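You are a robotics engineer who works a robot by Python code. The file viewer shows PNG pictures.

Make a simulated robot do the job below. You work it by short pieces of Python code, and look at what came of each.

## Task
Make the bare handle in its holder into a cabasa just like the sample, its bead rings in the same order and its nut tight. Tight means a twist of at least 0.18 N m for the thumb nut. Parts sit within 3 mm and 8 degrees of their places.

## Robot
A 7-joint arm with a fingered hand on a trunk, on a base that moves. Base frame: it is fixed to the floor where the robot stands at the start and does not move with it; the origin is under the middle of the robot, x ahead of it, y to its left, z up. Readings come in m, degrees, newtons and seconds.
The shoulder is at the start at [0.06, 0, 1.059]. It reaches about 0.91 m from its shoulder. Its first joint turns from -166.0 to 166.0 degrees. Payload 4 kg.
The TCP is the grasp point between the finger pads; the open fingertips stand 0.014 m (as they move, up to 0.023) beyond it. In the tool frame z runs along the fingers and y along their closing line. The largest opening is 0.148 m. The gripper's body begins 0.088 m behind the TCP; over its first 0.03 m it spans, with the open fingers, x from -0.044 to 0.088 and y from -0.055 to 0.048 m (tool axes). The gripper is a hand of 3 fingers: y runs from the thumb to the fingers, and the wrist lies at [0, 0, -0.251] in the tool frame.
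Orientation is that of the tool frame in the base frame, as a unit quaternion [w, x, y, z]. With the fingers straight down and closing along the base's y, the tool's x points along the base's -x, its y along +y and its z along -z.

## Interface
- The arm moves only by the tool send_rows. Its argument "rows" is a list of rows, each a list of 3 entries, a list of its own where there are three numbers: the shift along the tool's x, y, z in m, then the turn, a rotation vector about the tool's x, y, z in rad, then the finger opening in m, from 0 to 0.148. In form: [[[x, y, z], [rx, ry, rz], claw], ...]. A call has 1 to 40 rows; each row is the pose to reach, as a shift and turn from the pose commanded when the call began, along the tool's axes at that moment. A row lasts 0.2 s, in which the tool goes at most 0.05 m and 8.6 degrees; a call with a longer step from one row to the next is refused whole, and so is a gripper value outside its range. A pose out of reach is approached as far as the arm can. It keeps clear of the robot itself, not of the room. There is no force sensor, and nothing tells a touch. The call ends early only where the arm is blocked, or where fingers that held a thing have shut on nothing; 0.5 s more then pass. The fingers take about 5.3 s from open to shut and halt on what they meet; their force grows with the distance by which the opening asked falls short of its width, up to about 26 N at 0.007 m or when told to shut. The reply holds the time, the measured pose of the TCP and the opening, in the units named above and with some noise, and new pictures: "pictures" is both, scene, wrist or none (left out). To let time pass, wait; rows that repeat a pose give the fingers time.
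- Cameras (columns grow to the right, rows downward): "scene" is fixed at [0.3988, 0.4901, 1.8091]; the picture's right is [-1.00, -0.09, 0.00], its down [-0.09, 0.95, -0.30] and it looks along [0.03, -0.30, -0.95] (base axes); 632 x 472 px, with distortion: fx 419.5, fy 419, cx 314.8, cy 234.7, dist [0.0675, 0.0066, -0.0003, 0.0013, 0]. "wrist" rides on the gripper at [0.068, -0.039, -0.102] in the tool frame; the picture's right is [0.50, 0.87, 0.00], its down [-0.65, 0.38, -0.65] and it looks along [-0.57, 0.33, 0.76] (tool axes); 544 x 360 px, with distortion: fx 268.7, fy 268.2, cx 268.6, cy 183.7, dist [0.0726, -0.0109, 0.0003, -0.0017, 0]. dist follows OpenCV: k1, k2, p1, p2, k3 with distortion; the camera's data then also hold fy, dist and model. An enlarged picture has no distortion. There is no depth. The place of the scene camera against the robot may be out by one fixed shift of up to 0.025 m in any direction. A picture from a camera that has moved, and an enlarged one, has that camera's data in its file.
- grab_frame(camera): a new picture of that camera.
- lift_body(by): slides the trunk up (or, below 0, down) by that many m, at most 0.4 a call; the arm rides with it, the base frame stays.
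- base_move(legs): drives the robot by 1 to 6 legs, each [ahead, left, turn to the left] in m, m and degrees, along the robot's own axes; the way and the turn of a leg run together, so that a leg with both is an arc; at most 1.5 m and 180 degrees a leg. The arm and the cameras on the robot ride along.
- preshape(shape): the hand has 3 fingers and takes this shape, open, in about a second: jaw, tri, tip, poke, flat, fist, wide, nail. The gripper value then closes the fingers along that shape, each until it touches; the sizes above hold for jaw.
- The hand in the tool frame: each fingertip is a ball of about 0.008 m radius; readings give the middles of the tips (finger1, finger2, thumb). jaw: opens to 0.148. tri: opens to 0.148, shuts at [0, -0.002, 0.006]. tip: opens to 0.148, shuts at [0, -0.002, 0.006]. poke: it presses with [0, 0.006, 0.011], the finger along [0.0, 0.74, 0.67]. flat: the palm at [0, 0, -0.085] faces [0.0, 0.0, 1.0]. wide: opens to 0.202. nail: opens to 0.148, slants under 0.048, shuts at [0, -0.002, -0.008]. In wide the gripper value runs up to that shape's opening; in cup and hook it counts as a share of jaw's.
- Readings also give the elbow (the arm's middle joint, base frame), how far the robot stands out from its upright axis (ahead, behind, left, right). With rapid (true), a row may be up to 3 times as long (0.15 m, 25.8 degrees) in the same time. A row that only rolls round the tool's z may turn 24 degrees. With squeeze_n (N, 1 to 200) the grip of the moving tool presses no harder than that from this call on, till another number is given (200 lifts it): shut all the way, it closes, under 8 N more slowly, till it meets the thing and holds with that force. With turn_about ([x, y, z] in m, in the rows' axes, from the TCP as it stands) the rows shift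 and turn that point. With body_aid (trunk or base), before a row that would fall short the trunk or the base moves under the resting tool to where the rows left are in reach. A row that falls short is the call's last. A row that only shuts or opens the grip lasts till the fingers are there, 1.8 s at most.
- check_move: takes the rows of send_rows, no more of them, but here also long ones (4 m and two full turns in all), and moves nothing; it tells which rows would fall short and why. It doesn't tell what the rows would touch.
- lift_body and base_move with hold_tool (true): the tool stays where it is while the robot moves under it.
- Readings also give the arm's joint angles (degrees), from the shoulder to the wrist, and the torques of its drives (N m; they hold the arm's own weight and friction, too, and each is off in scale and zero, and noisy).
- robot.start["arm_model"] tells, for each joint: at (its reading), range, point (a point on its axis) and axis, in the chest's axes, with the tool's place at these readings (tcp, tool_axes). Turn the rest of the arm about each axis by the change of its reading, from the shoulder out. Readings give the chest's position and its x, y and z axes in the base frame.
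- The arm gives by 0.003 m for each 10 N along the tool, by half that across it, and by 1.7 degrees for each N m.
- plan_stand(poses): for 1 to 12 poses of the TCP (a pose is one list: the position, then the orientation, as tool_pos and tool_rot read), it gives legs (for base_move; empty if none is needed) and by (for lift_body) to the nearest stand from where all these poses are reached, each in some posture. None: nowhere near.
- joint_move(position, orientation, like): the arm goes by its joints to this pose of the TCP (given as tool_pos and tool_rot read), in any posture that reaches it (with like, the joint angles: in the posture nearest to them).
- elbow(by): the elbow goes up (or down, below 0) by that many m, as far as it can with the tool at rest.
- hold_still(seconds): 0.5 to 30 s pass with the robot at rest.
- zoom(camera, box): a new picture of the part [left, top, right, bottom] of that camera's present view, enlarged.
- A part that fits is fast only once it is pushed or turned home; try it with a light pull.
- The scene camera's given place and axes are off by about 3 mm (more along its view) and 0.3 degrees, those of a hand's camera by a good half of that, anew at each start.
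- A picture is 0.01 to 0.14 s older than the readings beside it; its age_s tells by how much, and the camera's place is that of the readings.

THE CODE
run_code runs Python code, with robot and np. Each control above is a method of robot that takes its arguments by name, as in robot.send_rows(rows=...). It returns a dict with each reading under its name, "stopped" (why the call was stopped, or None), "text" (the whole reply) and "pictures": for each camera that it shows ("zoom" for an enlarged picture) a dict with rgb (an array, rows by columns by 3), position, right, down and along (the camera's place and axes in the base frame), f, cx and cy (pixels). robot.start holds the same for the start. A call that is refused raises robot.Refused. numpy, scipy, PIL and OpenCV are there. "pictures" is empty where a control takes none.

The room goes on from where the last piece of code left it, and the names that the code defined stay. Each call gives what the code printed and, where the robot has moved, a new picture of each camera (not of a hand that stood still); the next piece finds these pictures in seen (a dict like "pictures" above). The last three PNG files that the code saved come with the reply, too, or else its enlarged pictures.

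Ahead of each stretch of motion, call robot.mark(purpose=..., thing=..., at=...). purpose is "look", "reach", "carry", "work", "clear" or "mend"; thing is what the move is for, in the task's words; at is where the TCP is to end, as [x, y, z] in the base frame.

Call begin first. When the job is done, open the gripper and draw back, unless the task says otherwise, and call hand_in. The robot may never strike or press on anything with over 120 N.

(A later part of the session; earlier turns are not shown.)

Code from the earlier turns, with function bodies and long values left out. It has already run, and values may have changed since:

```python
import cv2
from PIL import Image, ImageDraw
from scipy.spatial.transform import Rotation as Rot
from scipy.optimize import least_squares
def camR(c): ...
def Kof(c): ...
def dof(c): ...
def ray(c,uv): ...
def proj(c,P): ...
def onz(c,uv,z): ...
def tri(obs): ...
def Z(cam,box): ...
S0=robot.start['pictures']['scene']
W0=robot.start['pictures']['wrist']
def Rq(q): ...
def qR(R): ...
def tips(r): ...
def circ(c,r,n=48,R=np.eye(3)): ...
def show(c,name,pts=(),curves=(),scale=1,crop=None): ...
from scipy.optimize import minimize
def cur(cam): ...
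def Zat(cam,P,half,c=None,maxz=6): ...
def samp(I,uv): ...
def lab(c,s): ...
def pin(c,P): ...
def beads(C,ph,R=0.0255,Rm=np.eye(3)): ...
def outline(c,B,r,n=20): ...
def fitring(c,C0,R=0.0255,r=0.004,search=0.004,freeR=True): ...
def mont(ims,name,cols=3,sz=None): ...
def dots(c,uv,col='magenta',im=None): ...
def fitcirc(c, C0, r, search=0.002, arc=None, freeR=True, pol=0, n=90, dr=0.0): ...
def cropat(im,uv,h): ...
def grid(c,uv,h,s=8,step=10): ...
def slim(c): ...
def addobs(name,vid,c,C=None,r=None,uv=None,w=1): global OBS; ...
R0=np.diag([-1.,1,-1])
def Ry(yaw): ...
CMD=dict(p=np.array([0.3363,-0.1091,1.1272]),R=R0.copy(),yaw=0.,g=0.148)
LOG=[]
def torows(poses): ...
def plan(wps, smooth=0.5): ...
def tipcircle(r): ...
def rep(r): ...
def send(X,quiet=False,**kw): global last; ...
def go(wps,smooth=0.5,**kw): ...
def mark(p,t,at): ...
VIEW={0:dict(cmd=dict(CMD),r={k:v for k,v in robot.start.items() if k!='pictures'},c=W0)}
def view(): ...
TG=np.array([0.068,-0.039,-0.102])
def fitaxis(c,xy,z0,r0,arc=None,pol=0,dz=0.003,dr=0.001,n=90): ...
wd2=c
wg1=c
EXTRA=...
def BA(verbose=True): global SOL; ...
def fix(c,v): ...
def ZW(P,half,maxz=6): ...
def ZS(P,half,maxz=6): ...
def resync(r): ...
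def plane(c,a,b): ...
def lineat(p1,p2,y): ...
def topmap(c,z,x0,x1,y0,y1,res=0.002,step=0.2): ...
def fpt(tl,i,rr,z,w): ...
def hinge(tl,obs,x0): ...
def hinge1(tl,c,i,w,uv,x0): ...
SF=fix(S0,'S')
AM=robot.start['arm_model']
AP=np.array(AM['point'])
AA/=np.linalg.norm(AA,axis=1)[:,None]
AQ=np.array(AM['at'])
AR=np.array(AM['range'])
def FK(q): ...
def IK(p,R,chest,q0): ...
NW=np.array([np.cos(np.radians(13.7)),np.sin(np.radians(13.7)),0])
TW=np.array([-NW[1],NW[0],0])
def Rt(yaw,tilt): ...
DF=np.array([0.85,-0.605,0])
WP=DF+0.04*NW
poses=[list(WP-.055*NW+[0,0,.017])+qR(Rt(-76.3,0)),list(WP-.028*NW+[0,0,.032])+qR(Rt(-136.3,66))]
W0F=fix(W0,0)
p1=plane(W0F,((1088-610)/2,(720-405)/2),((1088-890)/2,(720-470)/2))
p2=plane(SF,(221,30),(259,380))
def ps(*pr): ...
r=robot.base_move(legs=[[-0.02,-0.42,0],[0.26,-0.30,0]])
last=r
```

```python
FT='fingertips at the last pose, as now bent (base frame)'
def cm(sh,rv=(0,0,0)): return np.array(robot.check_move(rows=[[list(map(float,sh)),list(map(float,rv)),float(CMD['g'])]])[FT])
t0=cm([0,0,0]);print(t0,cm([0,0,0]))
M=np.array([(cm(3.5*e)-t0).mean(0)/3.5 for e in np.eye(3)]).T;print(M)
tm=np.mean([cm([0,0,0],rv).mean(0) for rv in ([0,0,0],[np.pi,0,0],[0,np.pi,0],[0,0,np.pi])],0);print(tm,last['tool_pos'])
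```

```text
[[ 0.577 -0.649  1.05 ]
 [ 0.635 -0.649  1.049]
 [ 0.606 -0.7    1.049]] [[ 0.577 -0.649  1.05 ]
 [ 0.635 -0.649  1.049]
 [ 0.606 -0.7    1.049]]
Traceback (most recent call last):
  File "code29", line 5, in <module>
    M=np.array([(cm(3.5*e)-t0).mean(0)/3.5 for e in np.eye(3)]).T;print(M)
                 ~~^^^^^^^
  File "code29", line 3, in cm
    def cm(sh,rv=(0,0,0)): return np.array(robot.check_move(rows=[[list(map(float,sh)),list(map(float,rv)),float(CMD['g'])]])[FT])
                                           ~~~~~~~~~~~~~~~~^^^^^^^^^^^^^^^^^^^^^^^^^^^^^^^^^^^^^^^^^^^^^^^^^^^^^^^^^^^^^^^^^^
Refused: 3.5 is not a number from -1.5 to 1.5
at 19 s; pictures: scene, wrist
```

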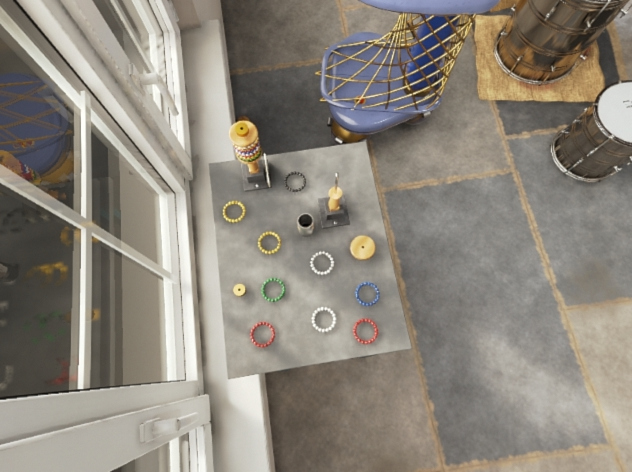

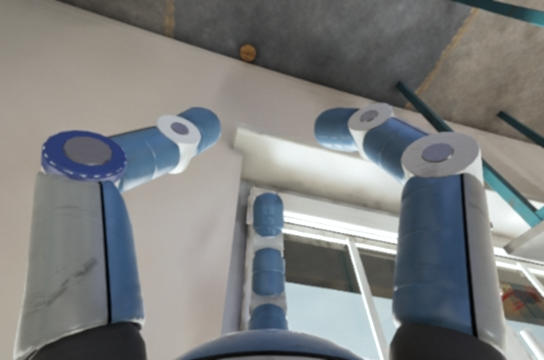

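```python
def sync(r=None,n=14):
    rng=np.random.default_rng(1);D=[]
    for i in range(n):
        sh=rng.normal(size=3);sh*=1.4/np.linalg.norm(sh);rv=Rot.random(random_state=i).as_rotvec();D.append((sh,rv,cm(sh,rv)))
    r=r or last;R1=Rq(r['tool_rot'])
    def f(x):
        R=Rot.from_rotvec(x[3:6]).as_matrix()@R1;t=x[6:].reshape(3,3)
        return np.concatenate([(x[:3]+(sh+t@Rot.from_rotvec(rv).as_matrix().T)@R.T-o).ravel() for sh,rv,o in D])
    m=least_squares(f,np.r_[r['tool_pos'],0,0,0,np.ravel(r['fingertips'])]);R=Rot.from_rotvec(m.x[3:6]).as_matrix()@R1;M=R@R0.T
    y=float(np.degrees(np.arctan2(M[1,0],M[0,0])));y+=360*round((CMD['yaw']-y)/360)
    CMD.update(p=m.x[:3].copy(),R=R,yaw=y);LOG.append((dict(CMD),{k:v for k,v in r.items() if k!='pictures'}))
    print('sync',CMD['p'],'read',r['tool_pos'],'yaw',round(y,2),'z axis',R[:,2],'rms',round(np.std(m.fun)*1e3,2))
sync()
SOL['off']=np.zeros(3)
vid,W=view();WF=fix(W,vid)
P=onz(WF,(248,53),0.017);c=ZW(P,0.1);print(P)
A,B=onz(WF,(72,0),0),onz(WF,(400,107),0);print(A,B,np.degrees(np.arctan2(*(B-A)[[1,0]])),(A-P)@NW,(B-P)@NW)
print('sill corner',tri([(WF,(236,128)),(SF,(219.5,21))]),tri([(WF,(234,147)),(SF,(203,21.5))]))
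c2=Z('wrist',[200,100,300,200])
```

```text
sync [ 0.606  -0.6656  1.0548] read [0.6061, -0.6653, 1.0551] yaw -0.04 z axis [ 0.0004  0.     -1.    ] rms 0.28
[ 0.845  -0.6138  0.017 ]
[ 1.0139 -1.2039  0.    ] [0.711  0.0863 0.    ] 103.21393906072026 0.024352730981534995 0.035595080413237244
sill corner (array([ 0.8268, -0.6155,  0.6211]), [np.float64(0.004509663042783141), np.float64(0.004509663042783378)]) (array([ 0.8752, -0.5996,  0.6274]), [np.float64(0.0004050898732425237), np.float64(0.0004050898732423827)])
at 19 s; pictures: scene, wrist, 194_zoom.png, 195_zoom.png
```

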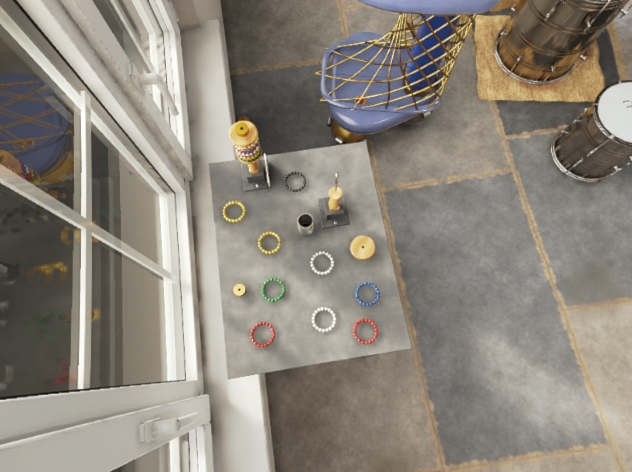

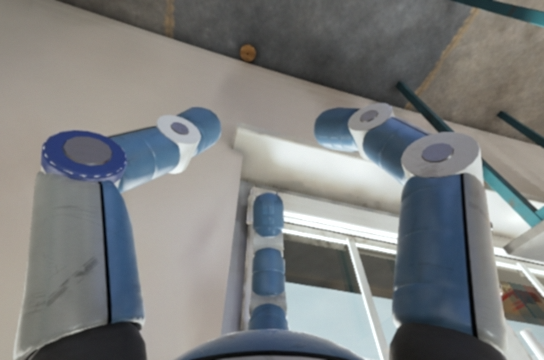

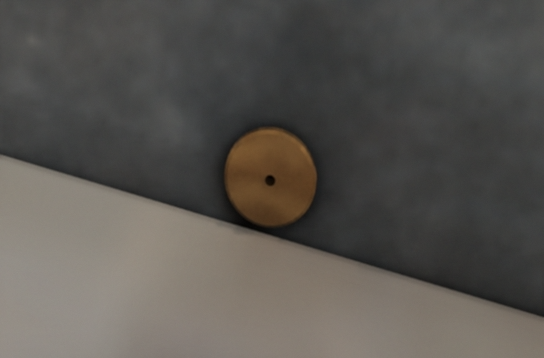

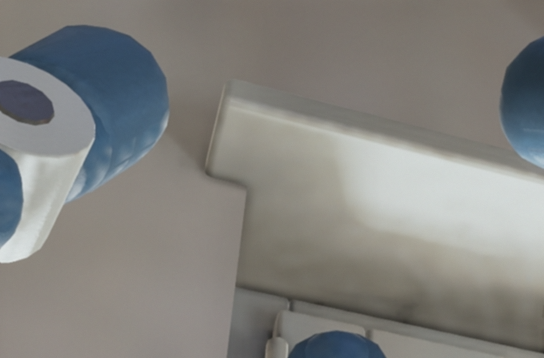

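```python
r=robot.lift_body(by=-0.4);print(r['stopped'],r['trunk travel left (down, up)'])
r=robot.lift_body(by=-0.088);last=r;print(r['stopped'],r['trunk travel left (down, up)']);sync()
WA=13.4;NW=np.array([np.cos(np.radians(WA)),np.sin(np.radians(WA)),0]);TW=np.array([-NW[1],NW[0],0]);UP=np.array([0,0,1.])
DF=np.array([0.845,-0.6138,0]);WP=DF+0.033*NW
X=plan([(WP-0.13*NW+0.26*UP,-60,0.09,0.2),(WP-0.085*NW+0.11*UP,WA-90,0.10,0.15)])
print(robot.check_move(rows=torows([(x[:3],Ry(x[3]),x[4]) for x in X]))['text'])
```

```text
None [-0.094, 0.496]
None [-0.006, 0.584]
sync [ 0.606  -0.6656  0.5668] read [0.6059, -0.6642, 0.5669] yaw -0.04 z axis [ 0.0004  0.     -1.    ] rms 0.28
every row is in reach
fingertips at the last pose, as now bent (base frame): [[0.804, -0.594, 0.105], [0.818, -0.65, 0.104], [0.761, -0.634, 0.104]]
at 26 s; pictures: scene, wrist
```

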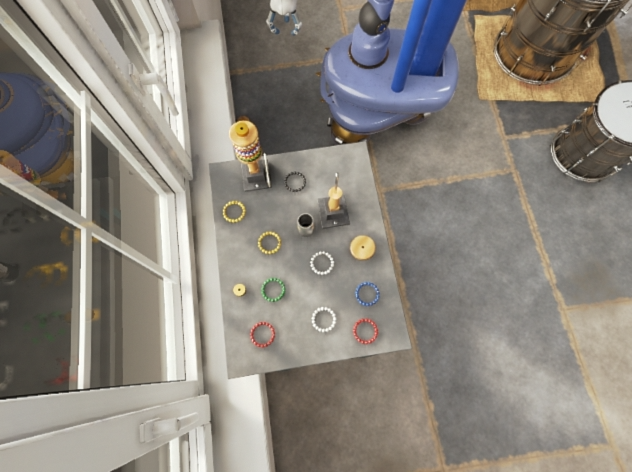

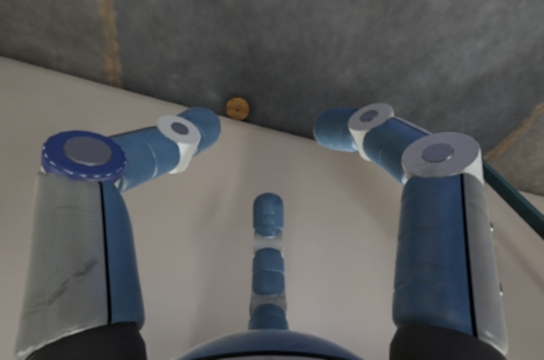

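```python
vid,W=view();WF=fix(W,vid)
P=onz(WF,(237,109),0.017);c=ZW(P,0.06);C,rr,s,e=fitcirc(c,P,0.0033,0.004,pol=-1);print(C);FO=[(c,pin(c,C))]
A,B=onz(WF,(0,57),0),onz(WF,(313,140),0);print(A,B,np.degrees(np.arctan2(*(B-A)[[1,0]])),(A-C)@NW,(B-C)@NW)
r=send(X)
vid,W=view();WF=fix(W,vid)
```

```text
[ 0.8462 -0.6152  0.017 ]
[ 1.0113 -1.1153  0.    ] [ 0.8293 -0.3841  0.    ] 103.9753651328792 0.04471755604858451 0.03715110735935586
t 29.4 stop None pos [0.7941, -0.6251, 0.1109] err mm [-0.3  0.8  0.9] rot [-0.2   0.3  -0.16] g 0.0975
  tips [[0.0496, 0.0289, 0.0065], [-0.0487, 0.0293, 0.0064], [0.0004, -0.0578, 0.0055]] c [ 0.3 -0.5] d 98.7
  q [-23.8, 75.2, -18.4, 79.9, 36.2, 31.1, -26.7] tau [0.35, -19.28, -1.66, -3.25, 0.02, -0.03, -0.01] chest [0.2337, -0.725, 0.5714]
at 29 s; pictures: scene, wrist, 216_zoom.png
```

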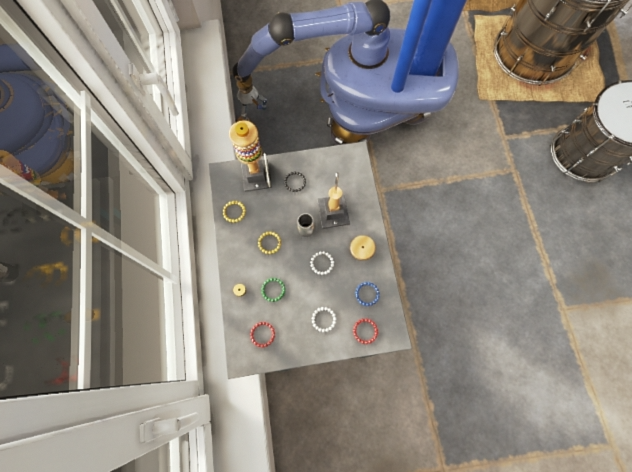

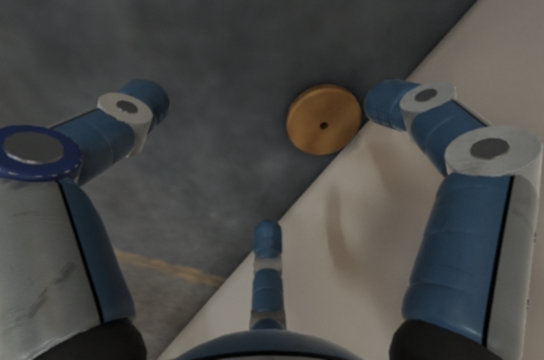

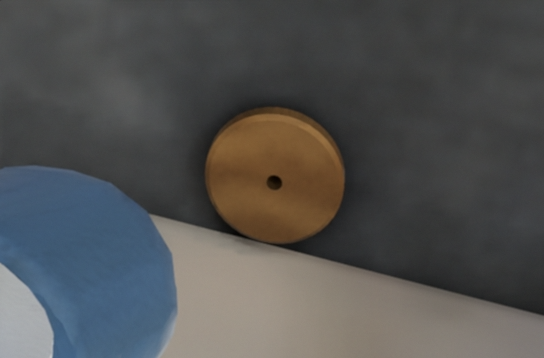

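```python
RG=Rot.from_matrix([Rq(VIEW[v]['r']['tool_rot']).T@camR(VIEW[v]['c']) for v in VIEW]).mean().as_matrix()
def toolof(v):
    if v in SOL['tl']: return SOL['tl'][v]
    V=VIEW[v];R=Rot.from_matrix([Rq(V['r']['tool_rot']),camR(V['c'])@RG.T]).mean().as_matrix()
    return 0.75*np.array(V['r']['tool_pos'])+0.25*(V['c']['position']-R@TG),R
def fix(c,v):
    if v in SOL['cm']: p,R=SOL['cm'][v]
    else:
        p,R=toolof(v);p=p+R@SOL['tc'];R=R@SOL['Rc']
    d={k:a for k,a in c.items() if k!='_R'};d.update(position=p,right=R[:,0],down=R[:,1],along=R[:,2]);return d
def edgeline(c,A,B,w=8,n=40):
    I=cv2.GaussianBlur(c['rgb'].astype(np.float32),(0,0),1);A=np.array(A,float);B=np.array(B,float);t=(B-A)/np.linalg.norm(B-A);nn=np.array([-t[1],t[0]]);o=[]
    s=np.arange(-w,w+.01,.25)
    for a in np.linspace(0,1,n):
        p=A+a*(B-A);g=np.abs(np.gradient(samp(I,p+s[:,None]*nn).sum(1)));g=np.maximum(g-.6*g.max(),0);o.append(p+(g@s/g.sum())*nn)
    return np.array(o)
def bright(c,g=1.8): return dict(c,rgb=np.clip(c['rgb'].astype(float)*g,0,255).astype(np.uint8))
WF=fix(W,vid)
P=onz(WF,(323,126),0.017);c=ZW(P,0.06);C,rr,s,e=fitcirc(c,P,0.0033,0.004,pol=-1);print(C,rr);FO.append((c,pin(c,C)));print(tri(FO))
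DF=C*[1,1,0];im=dots(bright(c),e)
for nm,z,rr,arc in [('top',.017,.028,(0,70)),('far',.0165,.029,(180,70)),('cham',.015,.03,(0,70)),('bot',.008,.03,(0,60))]:
    b,s,e=fitaxis(c,C,z,rr,arc,dz=.001,dr=.0008);print(nm,b,s);im=dots(c,e[::3],im=im)
E=np.r_[edgeline(WF,(476,2),(412,72)),edgeline(WF,(340,153),(284,213)),edgeline(WF,(248,253),(170,340))];Q=onz(WF,E,0)
k=np.polyfit((Q-DF)@TW,(Q-DF)@NW,1);print('wall slope',np.degrees(k[0]),'dist',k[1],np.std(np.polyval(k,(Q-DF)@TW)-(Q-DF)@NW))
im.resize((1088,720)).save('a.png')
s=ZS(CMD['p']+[0,0,.12],0.2);Image.fromarray(bright(s)['rgb']).resize((1264,944)).save('b.png')
```

```text
[ 0.8457 -0.6146  0.017 ] 0.0033049278568233554
(array([ 0.8469, -0.615 ,  0.0151]), [np.float64(0.00017803150583868248), np.float64(0.0001780315058389259)])
top [0.0167 0.0276] 2.14
far [0.0155 0.0294] 3.65
cham [0.0154 0.0299] 3.89
bot [0.0082 0.0298] 3.79
wall slope -0.3248104740233532 dist 0.03820906704292522 0.0001267017654860244
at 29 s; pictures: a.png, b.png
```

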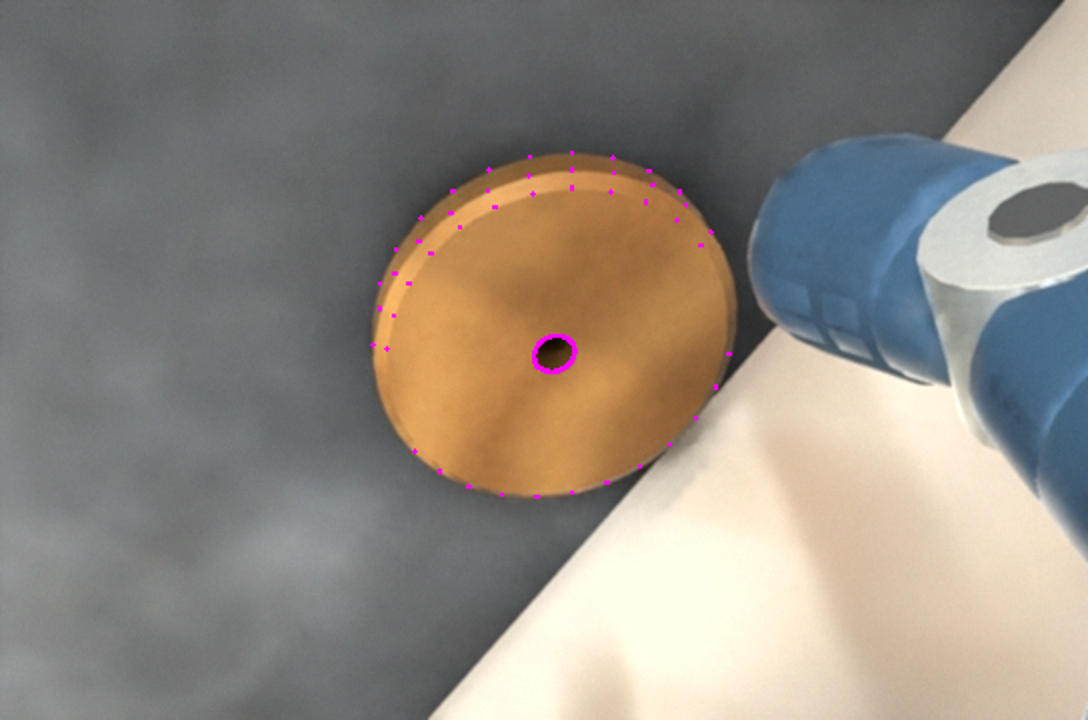

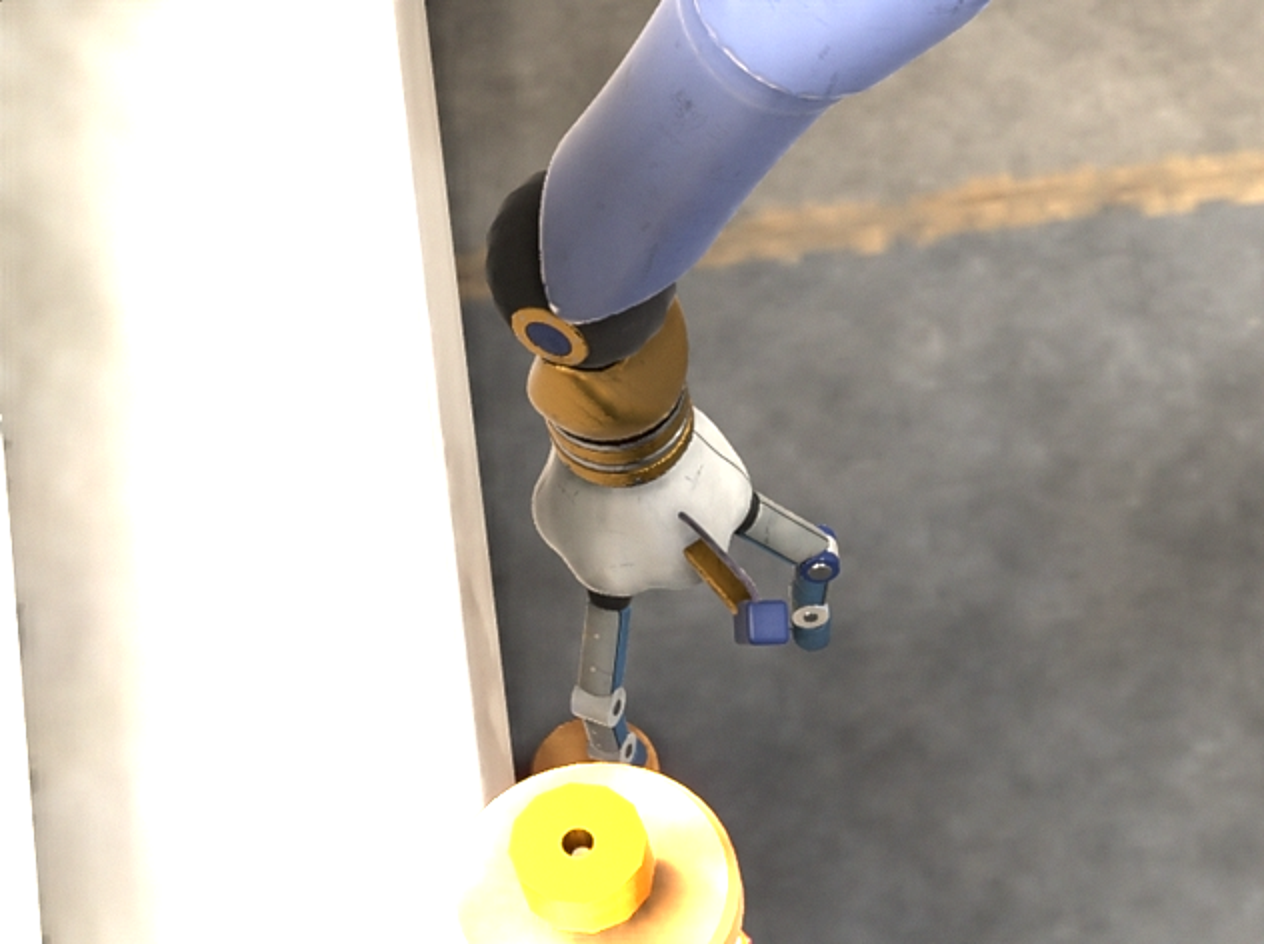

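```python
WA=13.7;NW=np.array([np.cos(np.radians(WA)),np.sin(np.radians(WA)),0]);TW=np.array([-NW[1],NW[0],0])
DF=np.array([0.8461,-0.6148,0]);WP=DF+0.038*NW
def err(): return np.array(last['tool_pos'])-CMD['p']
e=err()
r=go([(WP-0.0535*NW+0.055*UP-e,WA-90,0.080,0.07),(WP-0.0535*NW+0.021*UP-e,WA-90,0.079,0.05)],smooth=0.4)
vid,W=view();WF=fix(W,vid)
c=ZW(DF+.017*UP,0.06);C,rr,s,e=fitcirc(c,DF+.017*UP,0.0033,0.004,pol=-1);print(C,rr,s);FO.append((c,pin(c,C)));print(tri(FO[1:]))
p,R=toolof(vid);print('disc rel hand',(C-p)@NW,(C-p)@TW)
s=ZS(CMD['p']+[0,0,.12],0.2);mont([Image.fromarray(bright(x)['rgb']) for x in (c,s)],'a.png',2)
```

```text
t 32.0 stop None pos [0.8324, -0.6188, 0.019] err mm [ 1.   0.4 -1.1] rot [-0.16 -0.02  0.11] g 0.0794
  tips [[0.0404, 0.0236, 0.0066], [-0.041, 0.0246, 0.0057], [-0.0003, -0.0472, 0.0058]] c [-0.6  0.1] d 78.5
  q [-21.1, 95.0, -20.4, 52.0, 34.1, 37.9, -19.1] tau [0.37, -20.19, -1.36, -4.16, -0.01, -0.08, -0.02] chest [0.2337, -0.725, 0.5713]
[ 0.8445 -0.6133  0.017 ] 0.003226930289181793 3.960148811340332
(array([ 0.8484, -0.616 ,  0.0115]), [np.float64(0.00023739316417878783), np.float64(0.00023739316417881724)])
disc rel hand 0.01336720996147342 0.0025488705574371142
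at 32 s; pictures: scene, wrist, a.png
```

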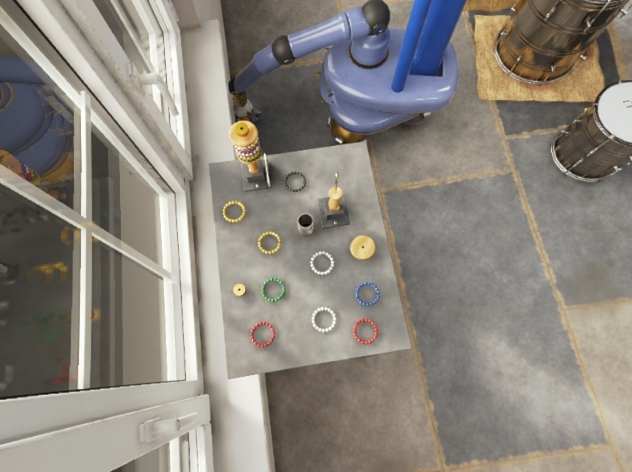

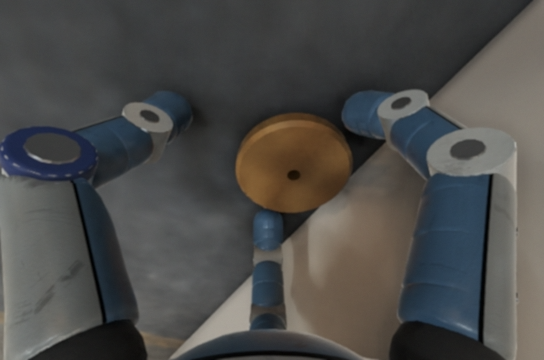

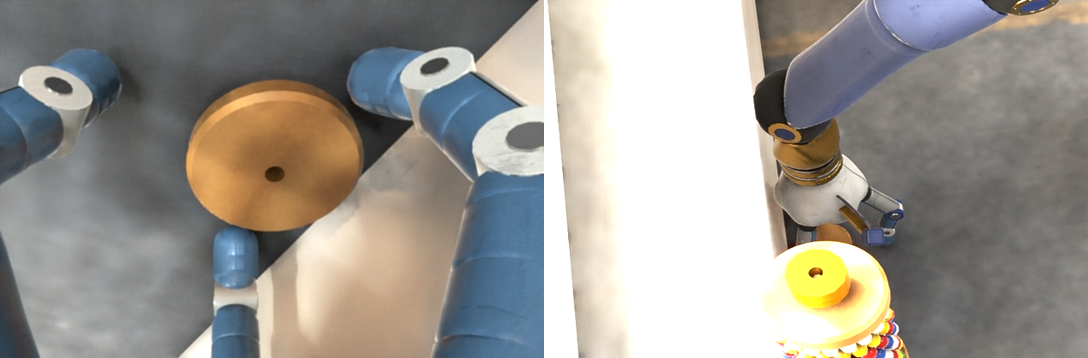

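```python
DISC=np.array([(3.3,0),(28,0),(30,2),(30,9),(29,10),(16.3,10),(14.4,17),(3.3,17)])/1e3
def inpoly(prof,r,z):
    ins=np.zeros(r.shape,bool)
    for (r1,z1),(r2,z2) in zip(prof,np.roll(prof,-1,0)):
        if z1!=z2: ins^=((z1>z)!=(z2>z))&(r<(r2-r1)*(z-z1)/(z2-z1)+r1)
    return ins
def frame(ax):
    ax=ax/np.linalg.norm(ax);e=np.cross([0.3,0.95,0.02],ax);e/=np.linalg.norm(e);return np.c_[e,np.cross(ax,e),ax]
def visedges(c,prof,O,ax,n=72,use=None,mask=None):
    F=frame(ax);L=[];T=[]
    for i,(r,z) in enumerate(prof):
        if use is not None and i not in use: continue
        a=np.linspace(0,2*np.pi,max(24,int(n*r/0.03)),endpoint=False);L.append(np.c_[r*np.cos(a),r*np.sin(a),0*a+z]);T.append(np.c_[-np.sin(a),np.cos(a),0*a])
    L=np.concatenate(L);T=np.concatenate(T);d=(c['position']-O)@F-L;d/=np.linalg.norm(d,axis=1)[:,None]
    Q=L[:,None]+np.geomspace(2e-4,0.1,60)[None,:,None]*d[:,None];ok=~inpoly(prof,np.hypot(Q[...,0],Q[...,1]),Q[...,2]).any(1)
    uv=pin(c,O+L@F.T);H,Wd=c['rgb'].shape[:2];ok&=(uv[:,0]>4)&(uv[:,0]<Wd-4)&(uv[:,1]>4)&(uv[:,1]<H-4)
    if mask is not None: ok&=samp(mask[...,None].astype(np.float32),uv)[:,0]<.5
    return L[ok],T[ok]
def bluemask(c,k=9):
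    I=cv2.GaussianBlur(c['rgb'].astype(np.float32),(0,0),1.5);return cv2.dilate((I[...,2]>1.3*I[...,0]+4).astype(np.uint8),np.ones((k,k),np.uint8))
def fitrev(cs,prof,O,ax,tilt=False,use=None,search=0.003,lock=None,ns=150):
    O=np.array(O,float);ax=np.array(ax,float);ax/=np.linalg.norm(ax);rng=np.random.default_rng(0);M=[bluemask(c) for c in cs]
    for it,smm in enumerate((0.8,0.35,0.0)):
        F0=frame(ax);E=[visedges(c,prof,O,ax,use=use,mask=m) for c,m in zip(cs,M)]
        ss=[max(0.9,smm*1e-3*c['f']/np.linalg.norm(O-c['position'])) for c in cs];Is=[lab(c,s) for c,s in zip(cs,ss)]
        def pose(p):
            d=p[:3]/1e3
            if lock is not None: d=d*lock
            return O+d,(F0@cv2.Rodrigues(np.r_[p[3:5],0]/30)[0] if tilt else F0)
        def sc(p):
            o,F=pose(p);tot=0
            for c,(L,T),I,s in zip(cs,E,Is,ss):
                P=o+L@F.T;uv=pin(c,P);t=pin(c,P+1e-5*T@F.T)-uv;nn=np.c_[t[:,1],-t[:,0]];nn/=np.linalg.norm(nn,axis=1)[:,None]
                tot-=np.sqrt(np.linalg.norm(samp(I,uv-s*nn)-samp(I,uv+s*nn),axis=1)).mean()
            return tot
        k=5 if tilt else 3;st=[np.zeros(k)]
        if it==0 and search: st=sorted(list(rng.uniform(-1,1,(ns,k))*search*1e3)+st,key=sc)[:4]
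        m=min((minimize(sc,p,method='Nelder-Mead',options=dict(initial_simplex=np.r_[[p],p+max(.4,smm*1.5)*np.eye(k)],xatol=.01,fatol=1e-4)) for p in st),key=lambda m:m.fun)
        O,F=pose(m.x);ax=F[:,2]
    ims=[dots(c,pin(c,O+visedges(c,prof,O,ax,use=use,mask=mk)[0]@frame(ax).T)) for c,mk in zip(cs,M)]
    return O,ax,round(-m.fun,2),ims
O,ax,s,ims=fitrev([bright(c)],DISC,[0.846,-0.6145,0.015],-UP);p,R=toolof(vid);print(O,s,'rel',(O-p)@NW,(O-p)@TW,(O-p)[2])
O1,ax,s,i1=fitrev([bright(FO[1][0])],DISC,[0.846,-0.6145,0.016],-UP);print(O1,s)
O2,ax,s,i2=fitrev([fix(wd2,2)],DISC,SOL['P']['disc1']-.017*UP,UP);print(O2,s,SOL['P']['disc1'])
O3,ax,s,i3=fitrev([fix(wg1,4)],DISC,SOL['P']['disc1']-.017*UP,UP,tilt=True);print(O3,ax,s,O3-SOL['tl'][4][0])
mont(ims+i1+i2+i3,'a.png',2)
```

```text
[ 0.8467 -0.615   0.0138] 4.31 rel 0.01503681667087071 0.0004079196651900685 -0.005120735043738571
[ 0.8466 -0.615   0.0154] 4.2
[0.357  0.0097 0.7974] 4.59 [0.357  0.0097 0.8143]
[0.358  0.0102 0.7978] [-0.0038  0.0059  1.    ] 4.54 [-0.0002 -0.0007 -0.0173]
at 32 s; pictures: a.png
```

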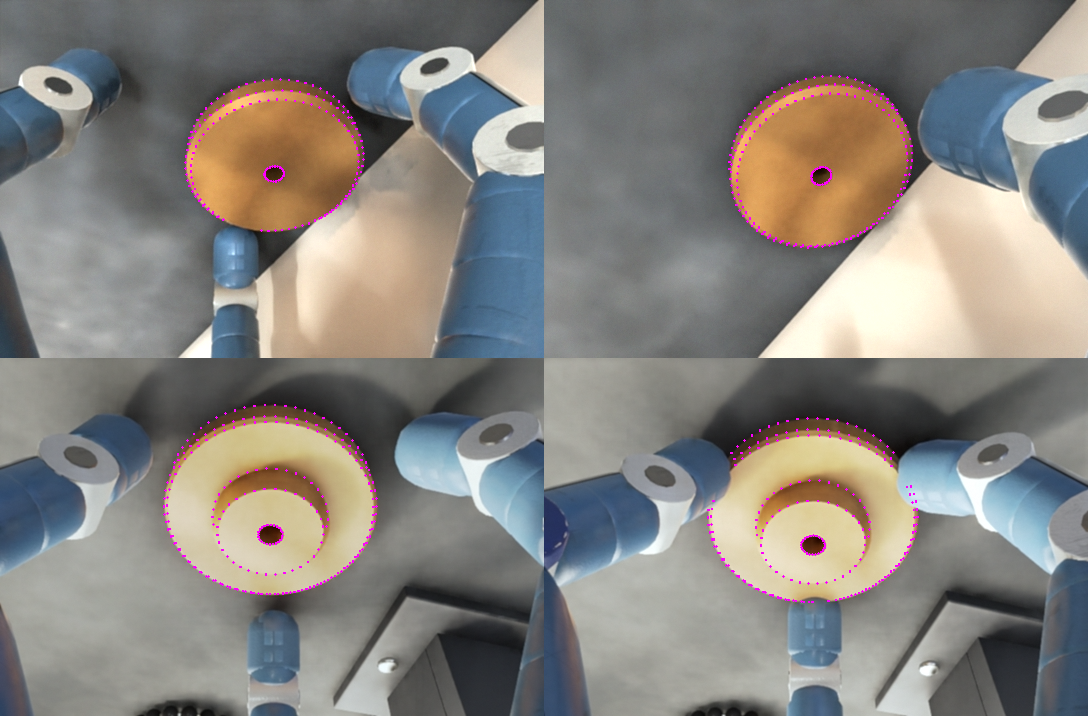

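```python
p=CMD['p']-0.0033*UP;y=CMD['yaw']
r=send([np.r_[p+.0015*UP,y,0.076],np.r_[p,y,0.073],np.r_[p,y,0.062]],squeeze_n=8)
r=go([(p-0.05*NW,y,None,0.04)],smooth=0.4)
vid,W=view();p,R=toolof(vid)
c=bright(ZW(p+.015*NW,0.06));O,ax,s,ims=fitrev([c],DISC,p+.015*NW-.002*UP,-UP,tilt=True,search=.005);print(O,ax,s,'rel',(O-p)@NW,(O-p)@TW,(O-p)[2]);ims[0].resize((1088,720)).save('a.png')
```

```text
t 33.7 stop None pos [0.8315, -0.6184, 0.0173] err mm [0.1 0.8 0.5] rot [-0.09  0.07  0.11] g 0.0622
  tips [[0.0346, 0.0203, 0.0058], [-0.035, 0.02, 0.006], [0.0005, -0.0391, 0.005]] c [-0.1  0.7] d 63.7
  q [-21.1, 95.5, -20.3, 51.4, 34.1, 37.8, -19.0] tau [0.21, -19.7, -1.65, -4.36, -0.08, 0.01, 0.08] chest [0.2337, -0.725, 0.5714]
t 35.8 stop None pos [0.7837, -0.6315, 0.0169] err mm [ 0.9 -0.4  0.1] rot [-0.07 -0.09  0.2 ] g 0.0617
  tips [[0.0337, 0.0194, 0.0064], [-0.0335, 0.019, 0.0052], [0.0005, -0.0391, 0.005]] c [ 0.2 -0.3] d 61.7
  q [-21.7, 88.8, -16.4, 69.7, 38.5, 26.7, -28.0] tau [-0.01, -18.9, -1.58, -3.46, -0.09, 0.08, 0.05] chest [0.2337, -0.7257, 0.5711]
[ 0.7938 -0.6285  0.0151] [ 0.0153  0.0038 -0.9999] 4.43 rel 0.010605003375384765 0.00044545471091705214 -0.0017344427877766626
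at 36 s; pictures: scene, wrist, a.png
```

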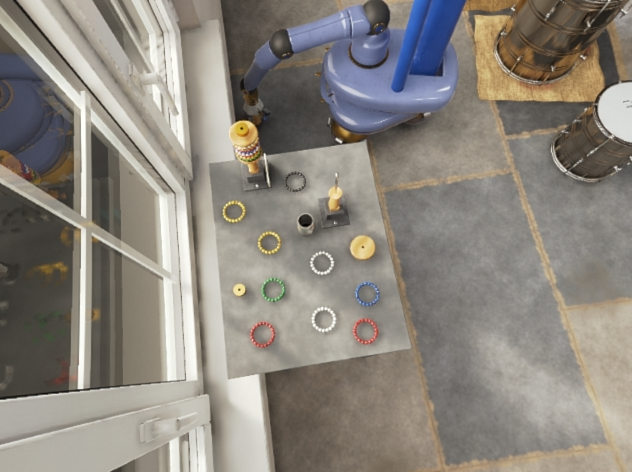

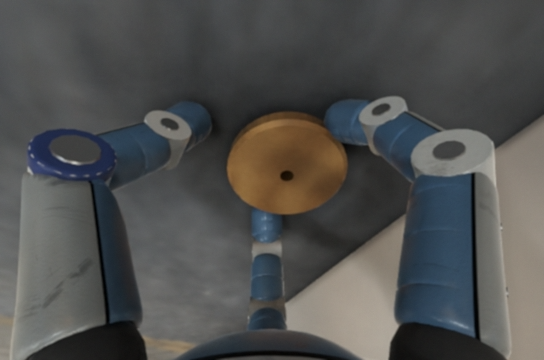

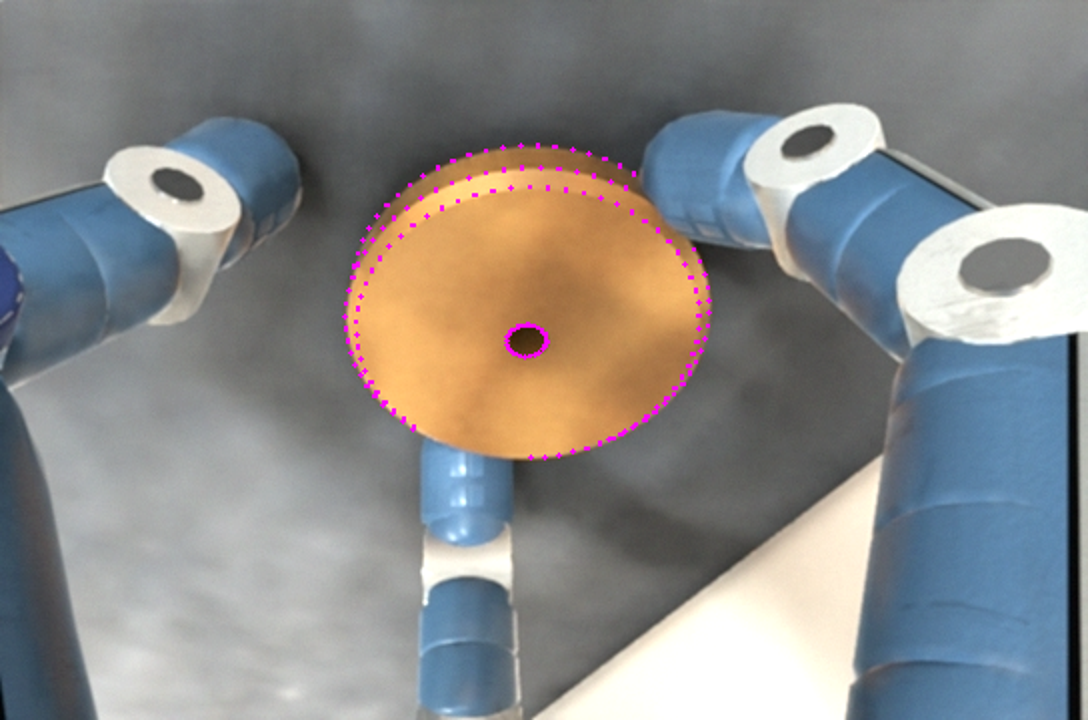

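```python
def balls(c,v,r=0.008):
    p,R=toolof(v);B=p+np.array(VIEW[v]['r']['fingertips'])@R.T
    uv,nn,ok=outline(c,B,r,40);return dots(c,np.r_[uv.reshape(-1,2),pin(c,B)],'red')
p,R=toolof(vid);c=bright(ZW(p,0.045))
c6=fix(dict(VIEW[6]['c']),6)
mont([balls(c,vid),balls(fix(wg1,4),4),balls(fix(wd2,2),2),balls(bright(FO[2][0]),vid-1)],'a.png',2,(816,540))
```

```text
at 36 s; pictures: a.png
```

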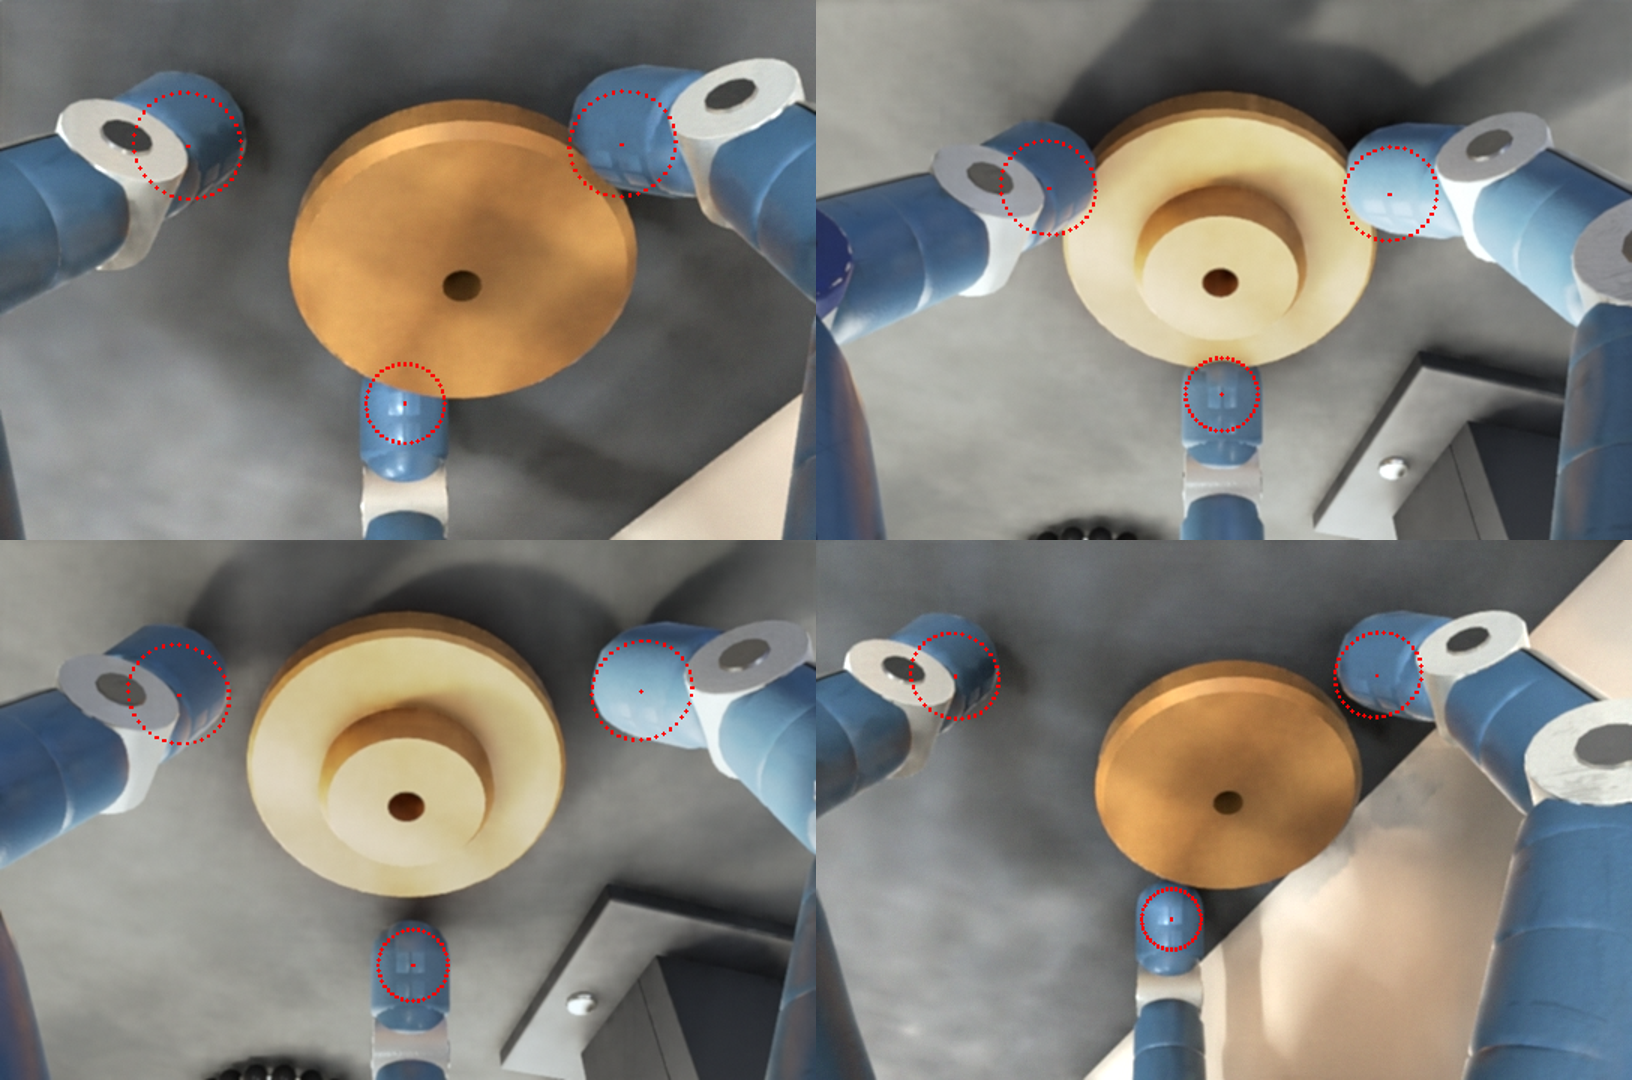

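```python
def Rx(t): return Rot.from_euler('x',t,degrees=True).as_matrix()
CMD['tilt']=0.
def plan6(wps,pt,smooth=0.5,w=36):
    # wps: (place of the tool point pt, yaw, tilt, opening, speed)
    pt=np.array(pt);X=[np.r_[CMD['p']+CMD['R']@pt,CMD['yaw'],CMD['g'],CMD['tilt']]];T=[0]
    for p,yaw,tl,g,v in wps:
        x=np.r_[p,yaw,X[-1][4] if g is None else g,tl];d=x-X[-1]
        T.append(T[-1]+max(np.linalg.norm(d[:3])/v,np.hypot(d[3],d[5])/w,abs(d[4])/0.027,1e-3));X.append(x)
    X=np.array(X);n=int(np.ceil((T[-1]+smooth)/0.2-1e-6))
    out=np.array([[np.interp(np.linspace(t-smooth,t,41),T,X[:,k]).mean() for k in range(6)] for t in np.linspace(0,T[-1]+smooth,n+1)[1:]]);out[-1]=X[-1]
    for x in out: x[:3]-=Ry(x[3])@Rx(x[5])@pt
    return out
def poses(X): return [(x[:3],Ry(x[3])@Rx(x[5] if len(x)>5 else 0),min(0.148,max(0,x[4]))) for x in X]
def send(X,quiet=False,**kw):
    global last
    X=np.array(X)
    for i in range(0,len(X),40):
        Y=X[i:i+40];ps=poses(Y)
        r=robot.send_rows(rows=torows(ps),**kw);last=r
        x=Y[-1];CMD.update(p=x[:3].copy(),R=ps[-1][1],yaw=x[3],g=x[4],tilt=x[5] if len(x)>5 else 0.)
        LOG.append((dict(CMD),{k:v for k,v in r.items() if k!='pictures'}))
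        if r['stopped']:
            print(r['text']);sync(r);raise RuntimeError('stopped: '+str(r['stopped']))
    if not quiet: rep(r)
    return r
def chk(X): return robot.check_move(rows=torows(poses(X[::-1][::int(np.ceil(len(X)/40))][::-1])))['text'].split('\n')[:-1]
PIN=np.array([0,0.019,0.006]);ZF=-0.002
for d in (0.22,0.26):
  for yaw,al in ((WA-180,0.0),(WA,-0.22)):
    for tl in (70,74,77):
        Q=WP-d*NW+al*TW
        X=plan6([(CMD['p']+.02*NW+.03*UP,WA-90,0,None,.05),(Q+0.08*UP,yaw,20,None,.1),(Q+0.045*UP,yaw,tl,None,.1),(Q+0.024*UP,yaw,tl,None,.03),(Q+0.022*UP+Ry(yaw)[:,1]*.03,yaw,tl,None,.03)],PIN)
        print(d,yaw,tl,len(X),chk(X))
```

```text
0.22 -166.3 70 35 ['every row is in reach']
0.22 -166.3 74 35 ['would fall short: row 31, 32, 33, 34, 35 (row 31: joint 2 at its end (1 is at the shoulder); short by 0.004 m and 0.0 degrees; no clear posture reaches the last pose from here; it does with the base 0.1 m ahead and 0.0 to the left; it does with the tool turned by [-10.0, -5.0, -10.0] degrees about the base axes; with body_aid the robot looks for a place from which the rows are in reach)']
0.22 -166.3 77 36 ['would fall short: row 29, 30, 31, 32, 33, 34, 35, 36 (row 29: joint 2 at its end (1 is at the shoulder); short by 0.006 m and 0.0 degrees; no clear posture reaches the last pose from here; it does with the base 0.1 m ahead and 0.0 to the left; it does with the tool turned by [-10.0, -5.0, -10.0] degrees about the base axes; with body_aid the robot looks for a place from which the rows are in reach)']
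0.22 13.7 70 35 ['every row is in reach']
0.22 13.7 74 36 ['every row is in reach']
0.22 13.7 77 36 ['every row is in reach']
0.26 -166.3 70 35 ['every row is in reach']
0.26 -166.3 74 35 ['every row is in reach']
0.26 -166.3 77 36 ['would fall short: row 34, 35, 36 (row 34: joint 2 at its end (1 is at the shoulder); short by 0.005 m and 0.0 degrees; no clear posture reaches the last pose from here; it does with the base 0.1 m ahead and 0.0 to the left; it does with the tool turned by [-10.0, -5.0, -10.0] degrees about the base axes; with body_aid the robot looks for a place from which the rows are in reach)']
0.26 13.7 70 36 ['every row is in reach']
0.26 13.7 74 37 ['every row is in reach']
0.26 13.7 77 37 ['every row is in reach']
at 36 s; pictures: scene, wrist
```

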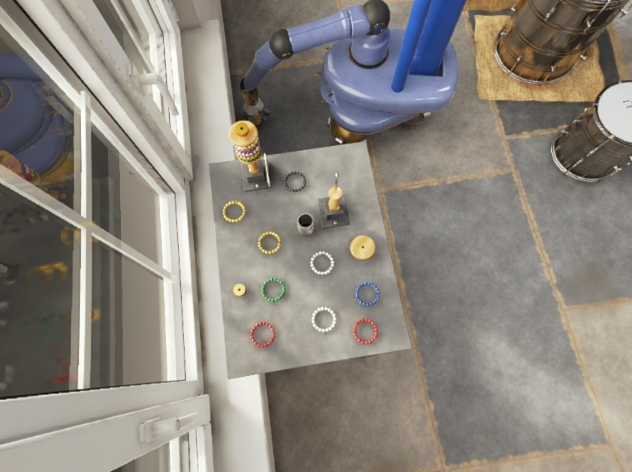

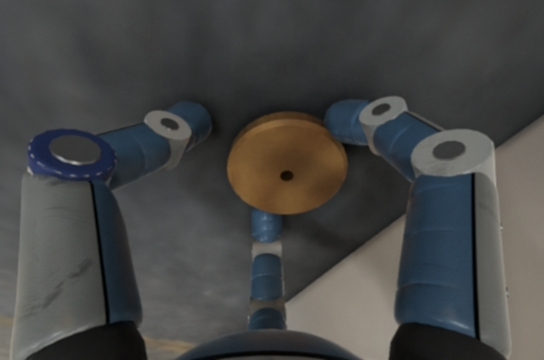

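```python
p=CMD['p'].copy();y=CMD['yaw'];q=p-0.0095*NW-0.001*UP
r=send([np.r_[p,y,0.078],np.r_[(p+q)/2,y,0.078],np.r_[q,y,0.078],np.r_[q,y,0.056]],squeeze_n=8)
def discfit(guess_t,ax_t,half=0.05,search=.004,name='a.png',g=1.8):
    global vid,W
    vid,W=view();p,R=toolof(vid)
    c=bright(ZW(p+R@guess_t,half),g);O,ax,s,ims=fitrev([c],DISC,p+R@guess_t,R@ax_t,tilt=True,search=search)
    print('disc',O,ax,s,'in tool mm',np.round(R.T@(O-p)*1e3,2),'axis',R.T@ax);ims[0].resize((1088,720)).save(name);return O,ax
O,ax=discfit(np.array([0,.018,.001]),np.array([0,0,1.]))
```

```text
t 38.6 stop None pos [0.7741, -0.6334, 0.0159] err mm [ 0.6 -0.1  0.1] rot [-0.07 -0.09  0.27] g 0.0589
  tips [[0.035, 0.0146, 0.0055], [-0.0353, 0.0158, 0.0049], [0.0003, -0.0312, 0.0045]] c [-0.3  5.3] d 57.0
  q [-21.4, 88.0, -15.4, 72.2, 38.7, 24.9, -29.1] tau [-0.09, -18.86, -1.43, -3.31, -0.09, 0.0, 0.03] chest [0.2337, -0.7257, 0.5711]
disc [ 0.7919 -0.629   0.0149] [-0.0455 -0.0132 -0.9989] 4.42 in tool mm [-0.04 18.07  0.81] axis [-0.0003 -0.0476  0.9989]
at 39 s; pictures: scene, wrist, a.png
```

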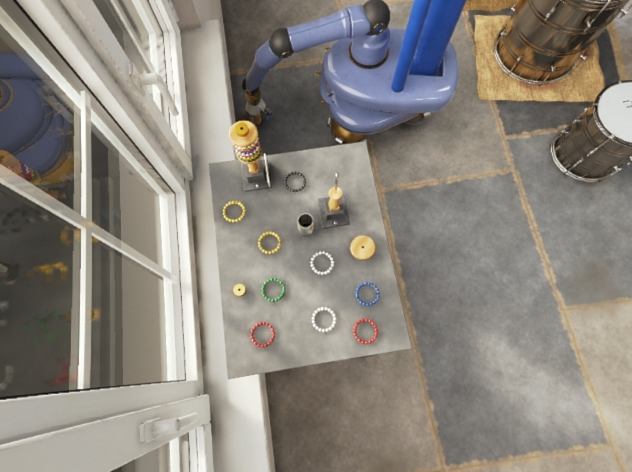

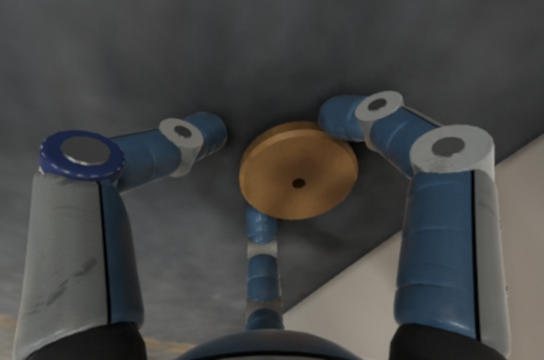

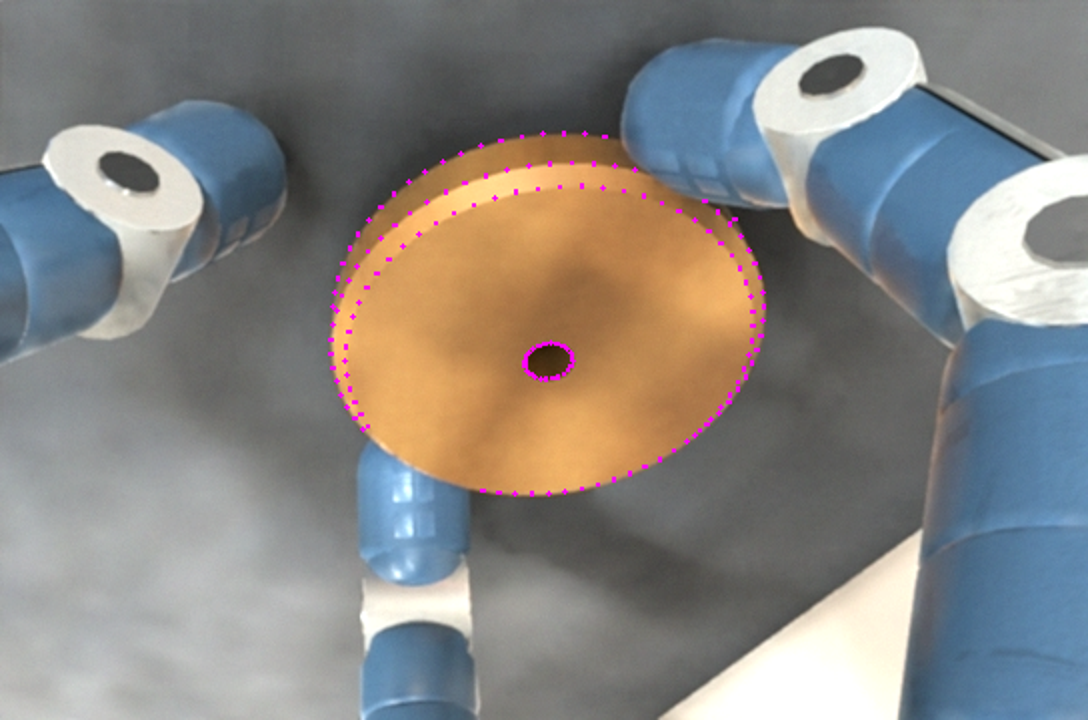

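```python
PIN=np.array([0,0.0152,0.0052]);Q=WP-0.23*NW-0.22*TW
p0=CMD['p']+CMD['R']@PIN
X=plan6([(p0+0.012*UP,WA-90,0,None,.03),(p0+0.018*UP-0.03*NW,WA-80,0,None,.06),(Q+0.032*UP,WA,0,None,.1)],PIN)
print(chk(X));r=send(X)
O,ax=discfit(np.array([0,.018,.001]),np.array([0,-.05,1.]))
```

```text
['every row is in reach']
t 43.1 stop None pos [0.715, -0.8883, 0.0361] err mm [-0.3  0.5 -1.1] rot [ 0.24 -0.09  0.19] g 0.0589
  tips [[0.035, 0.0146, 0.0055], [-0.0353, 0.0158, 0.0049], [0.0003, -0.0312, 0.0045]] c [-0.3  5.3] d 57.0
  q [23.7, 80.4, 3.1, 85.6, -11.6, 14.4, -115.9] tau [0.19, -17.85, 1.16, -2.85, -0.12, 0.02, 0.01] chest [0.234, -0.7259, 0.5712]
disc [ 0.7109 -0.8707  0.0353] [ 0.0197 -0.0696 -0.9974] 4.0 in tool mm [-0.11 18.12  1.03] axis [-0.0008 -0.0761  0.9971]
at 43 s; pictures: scene, wrist, a.png
```

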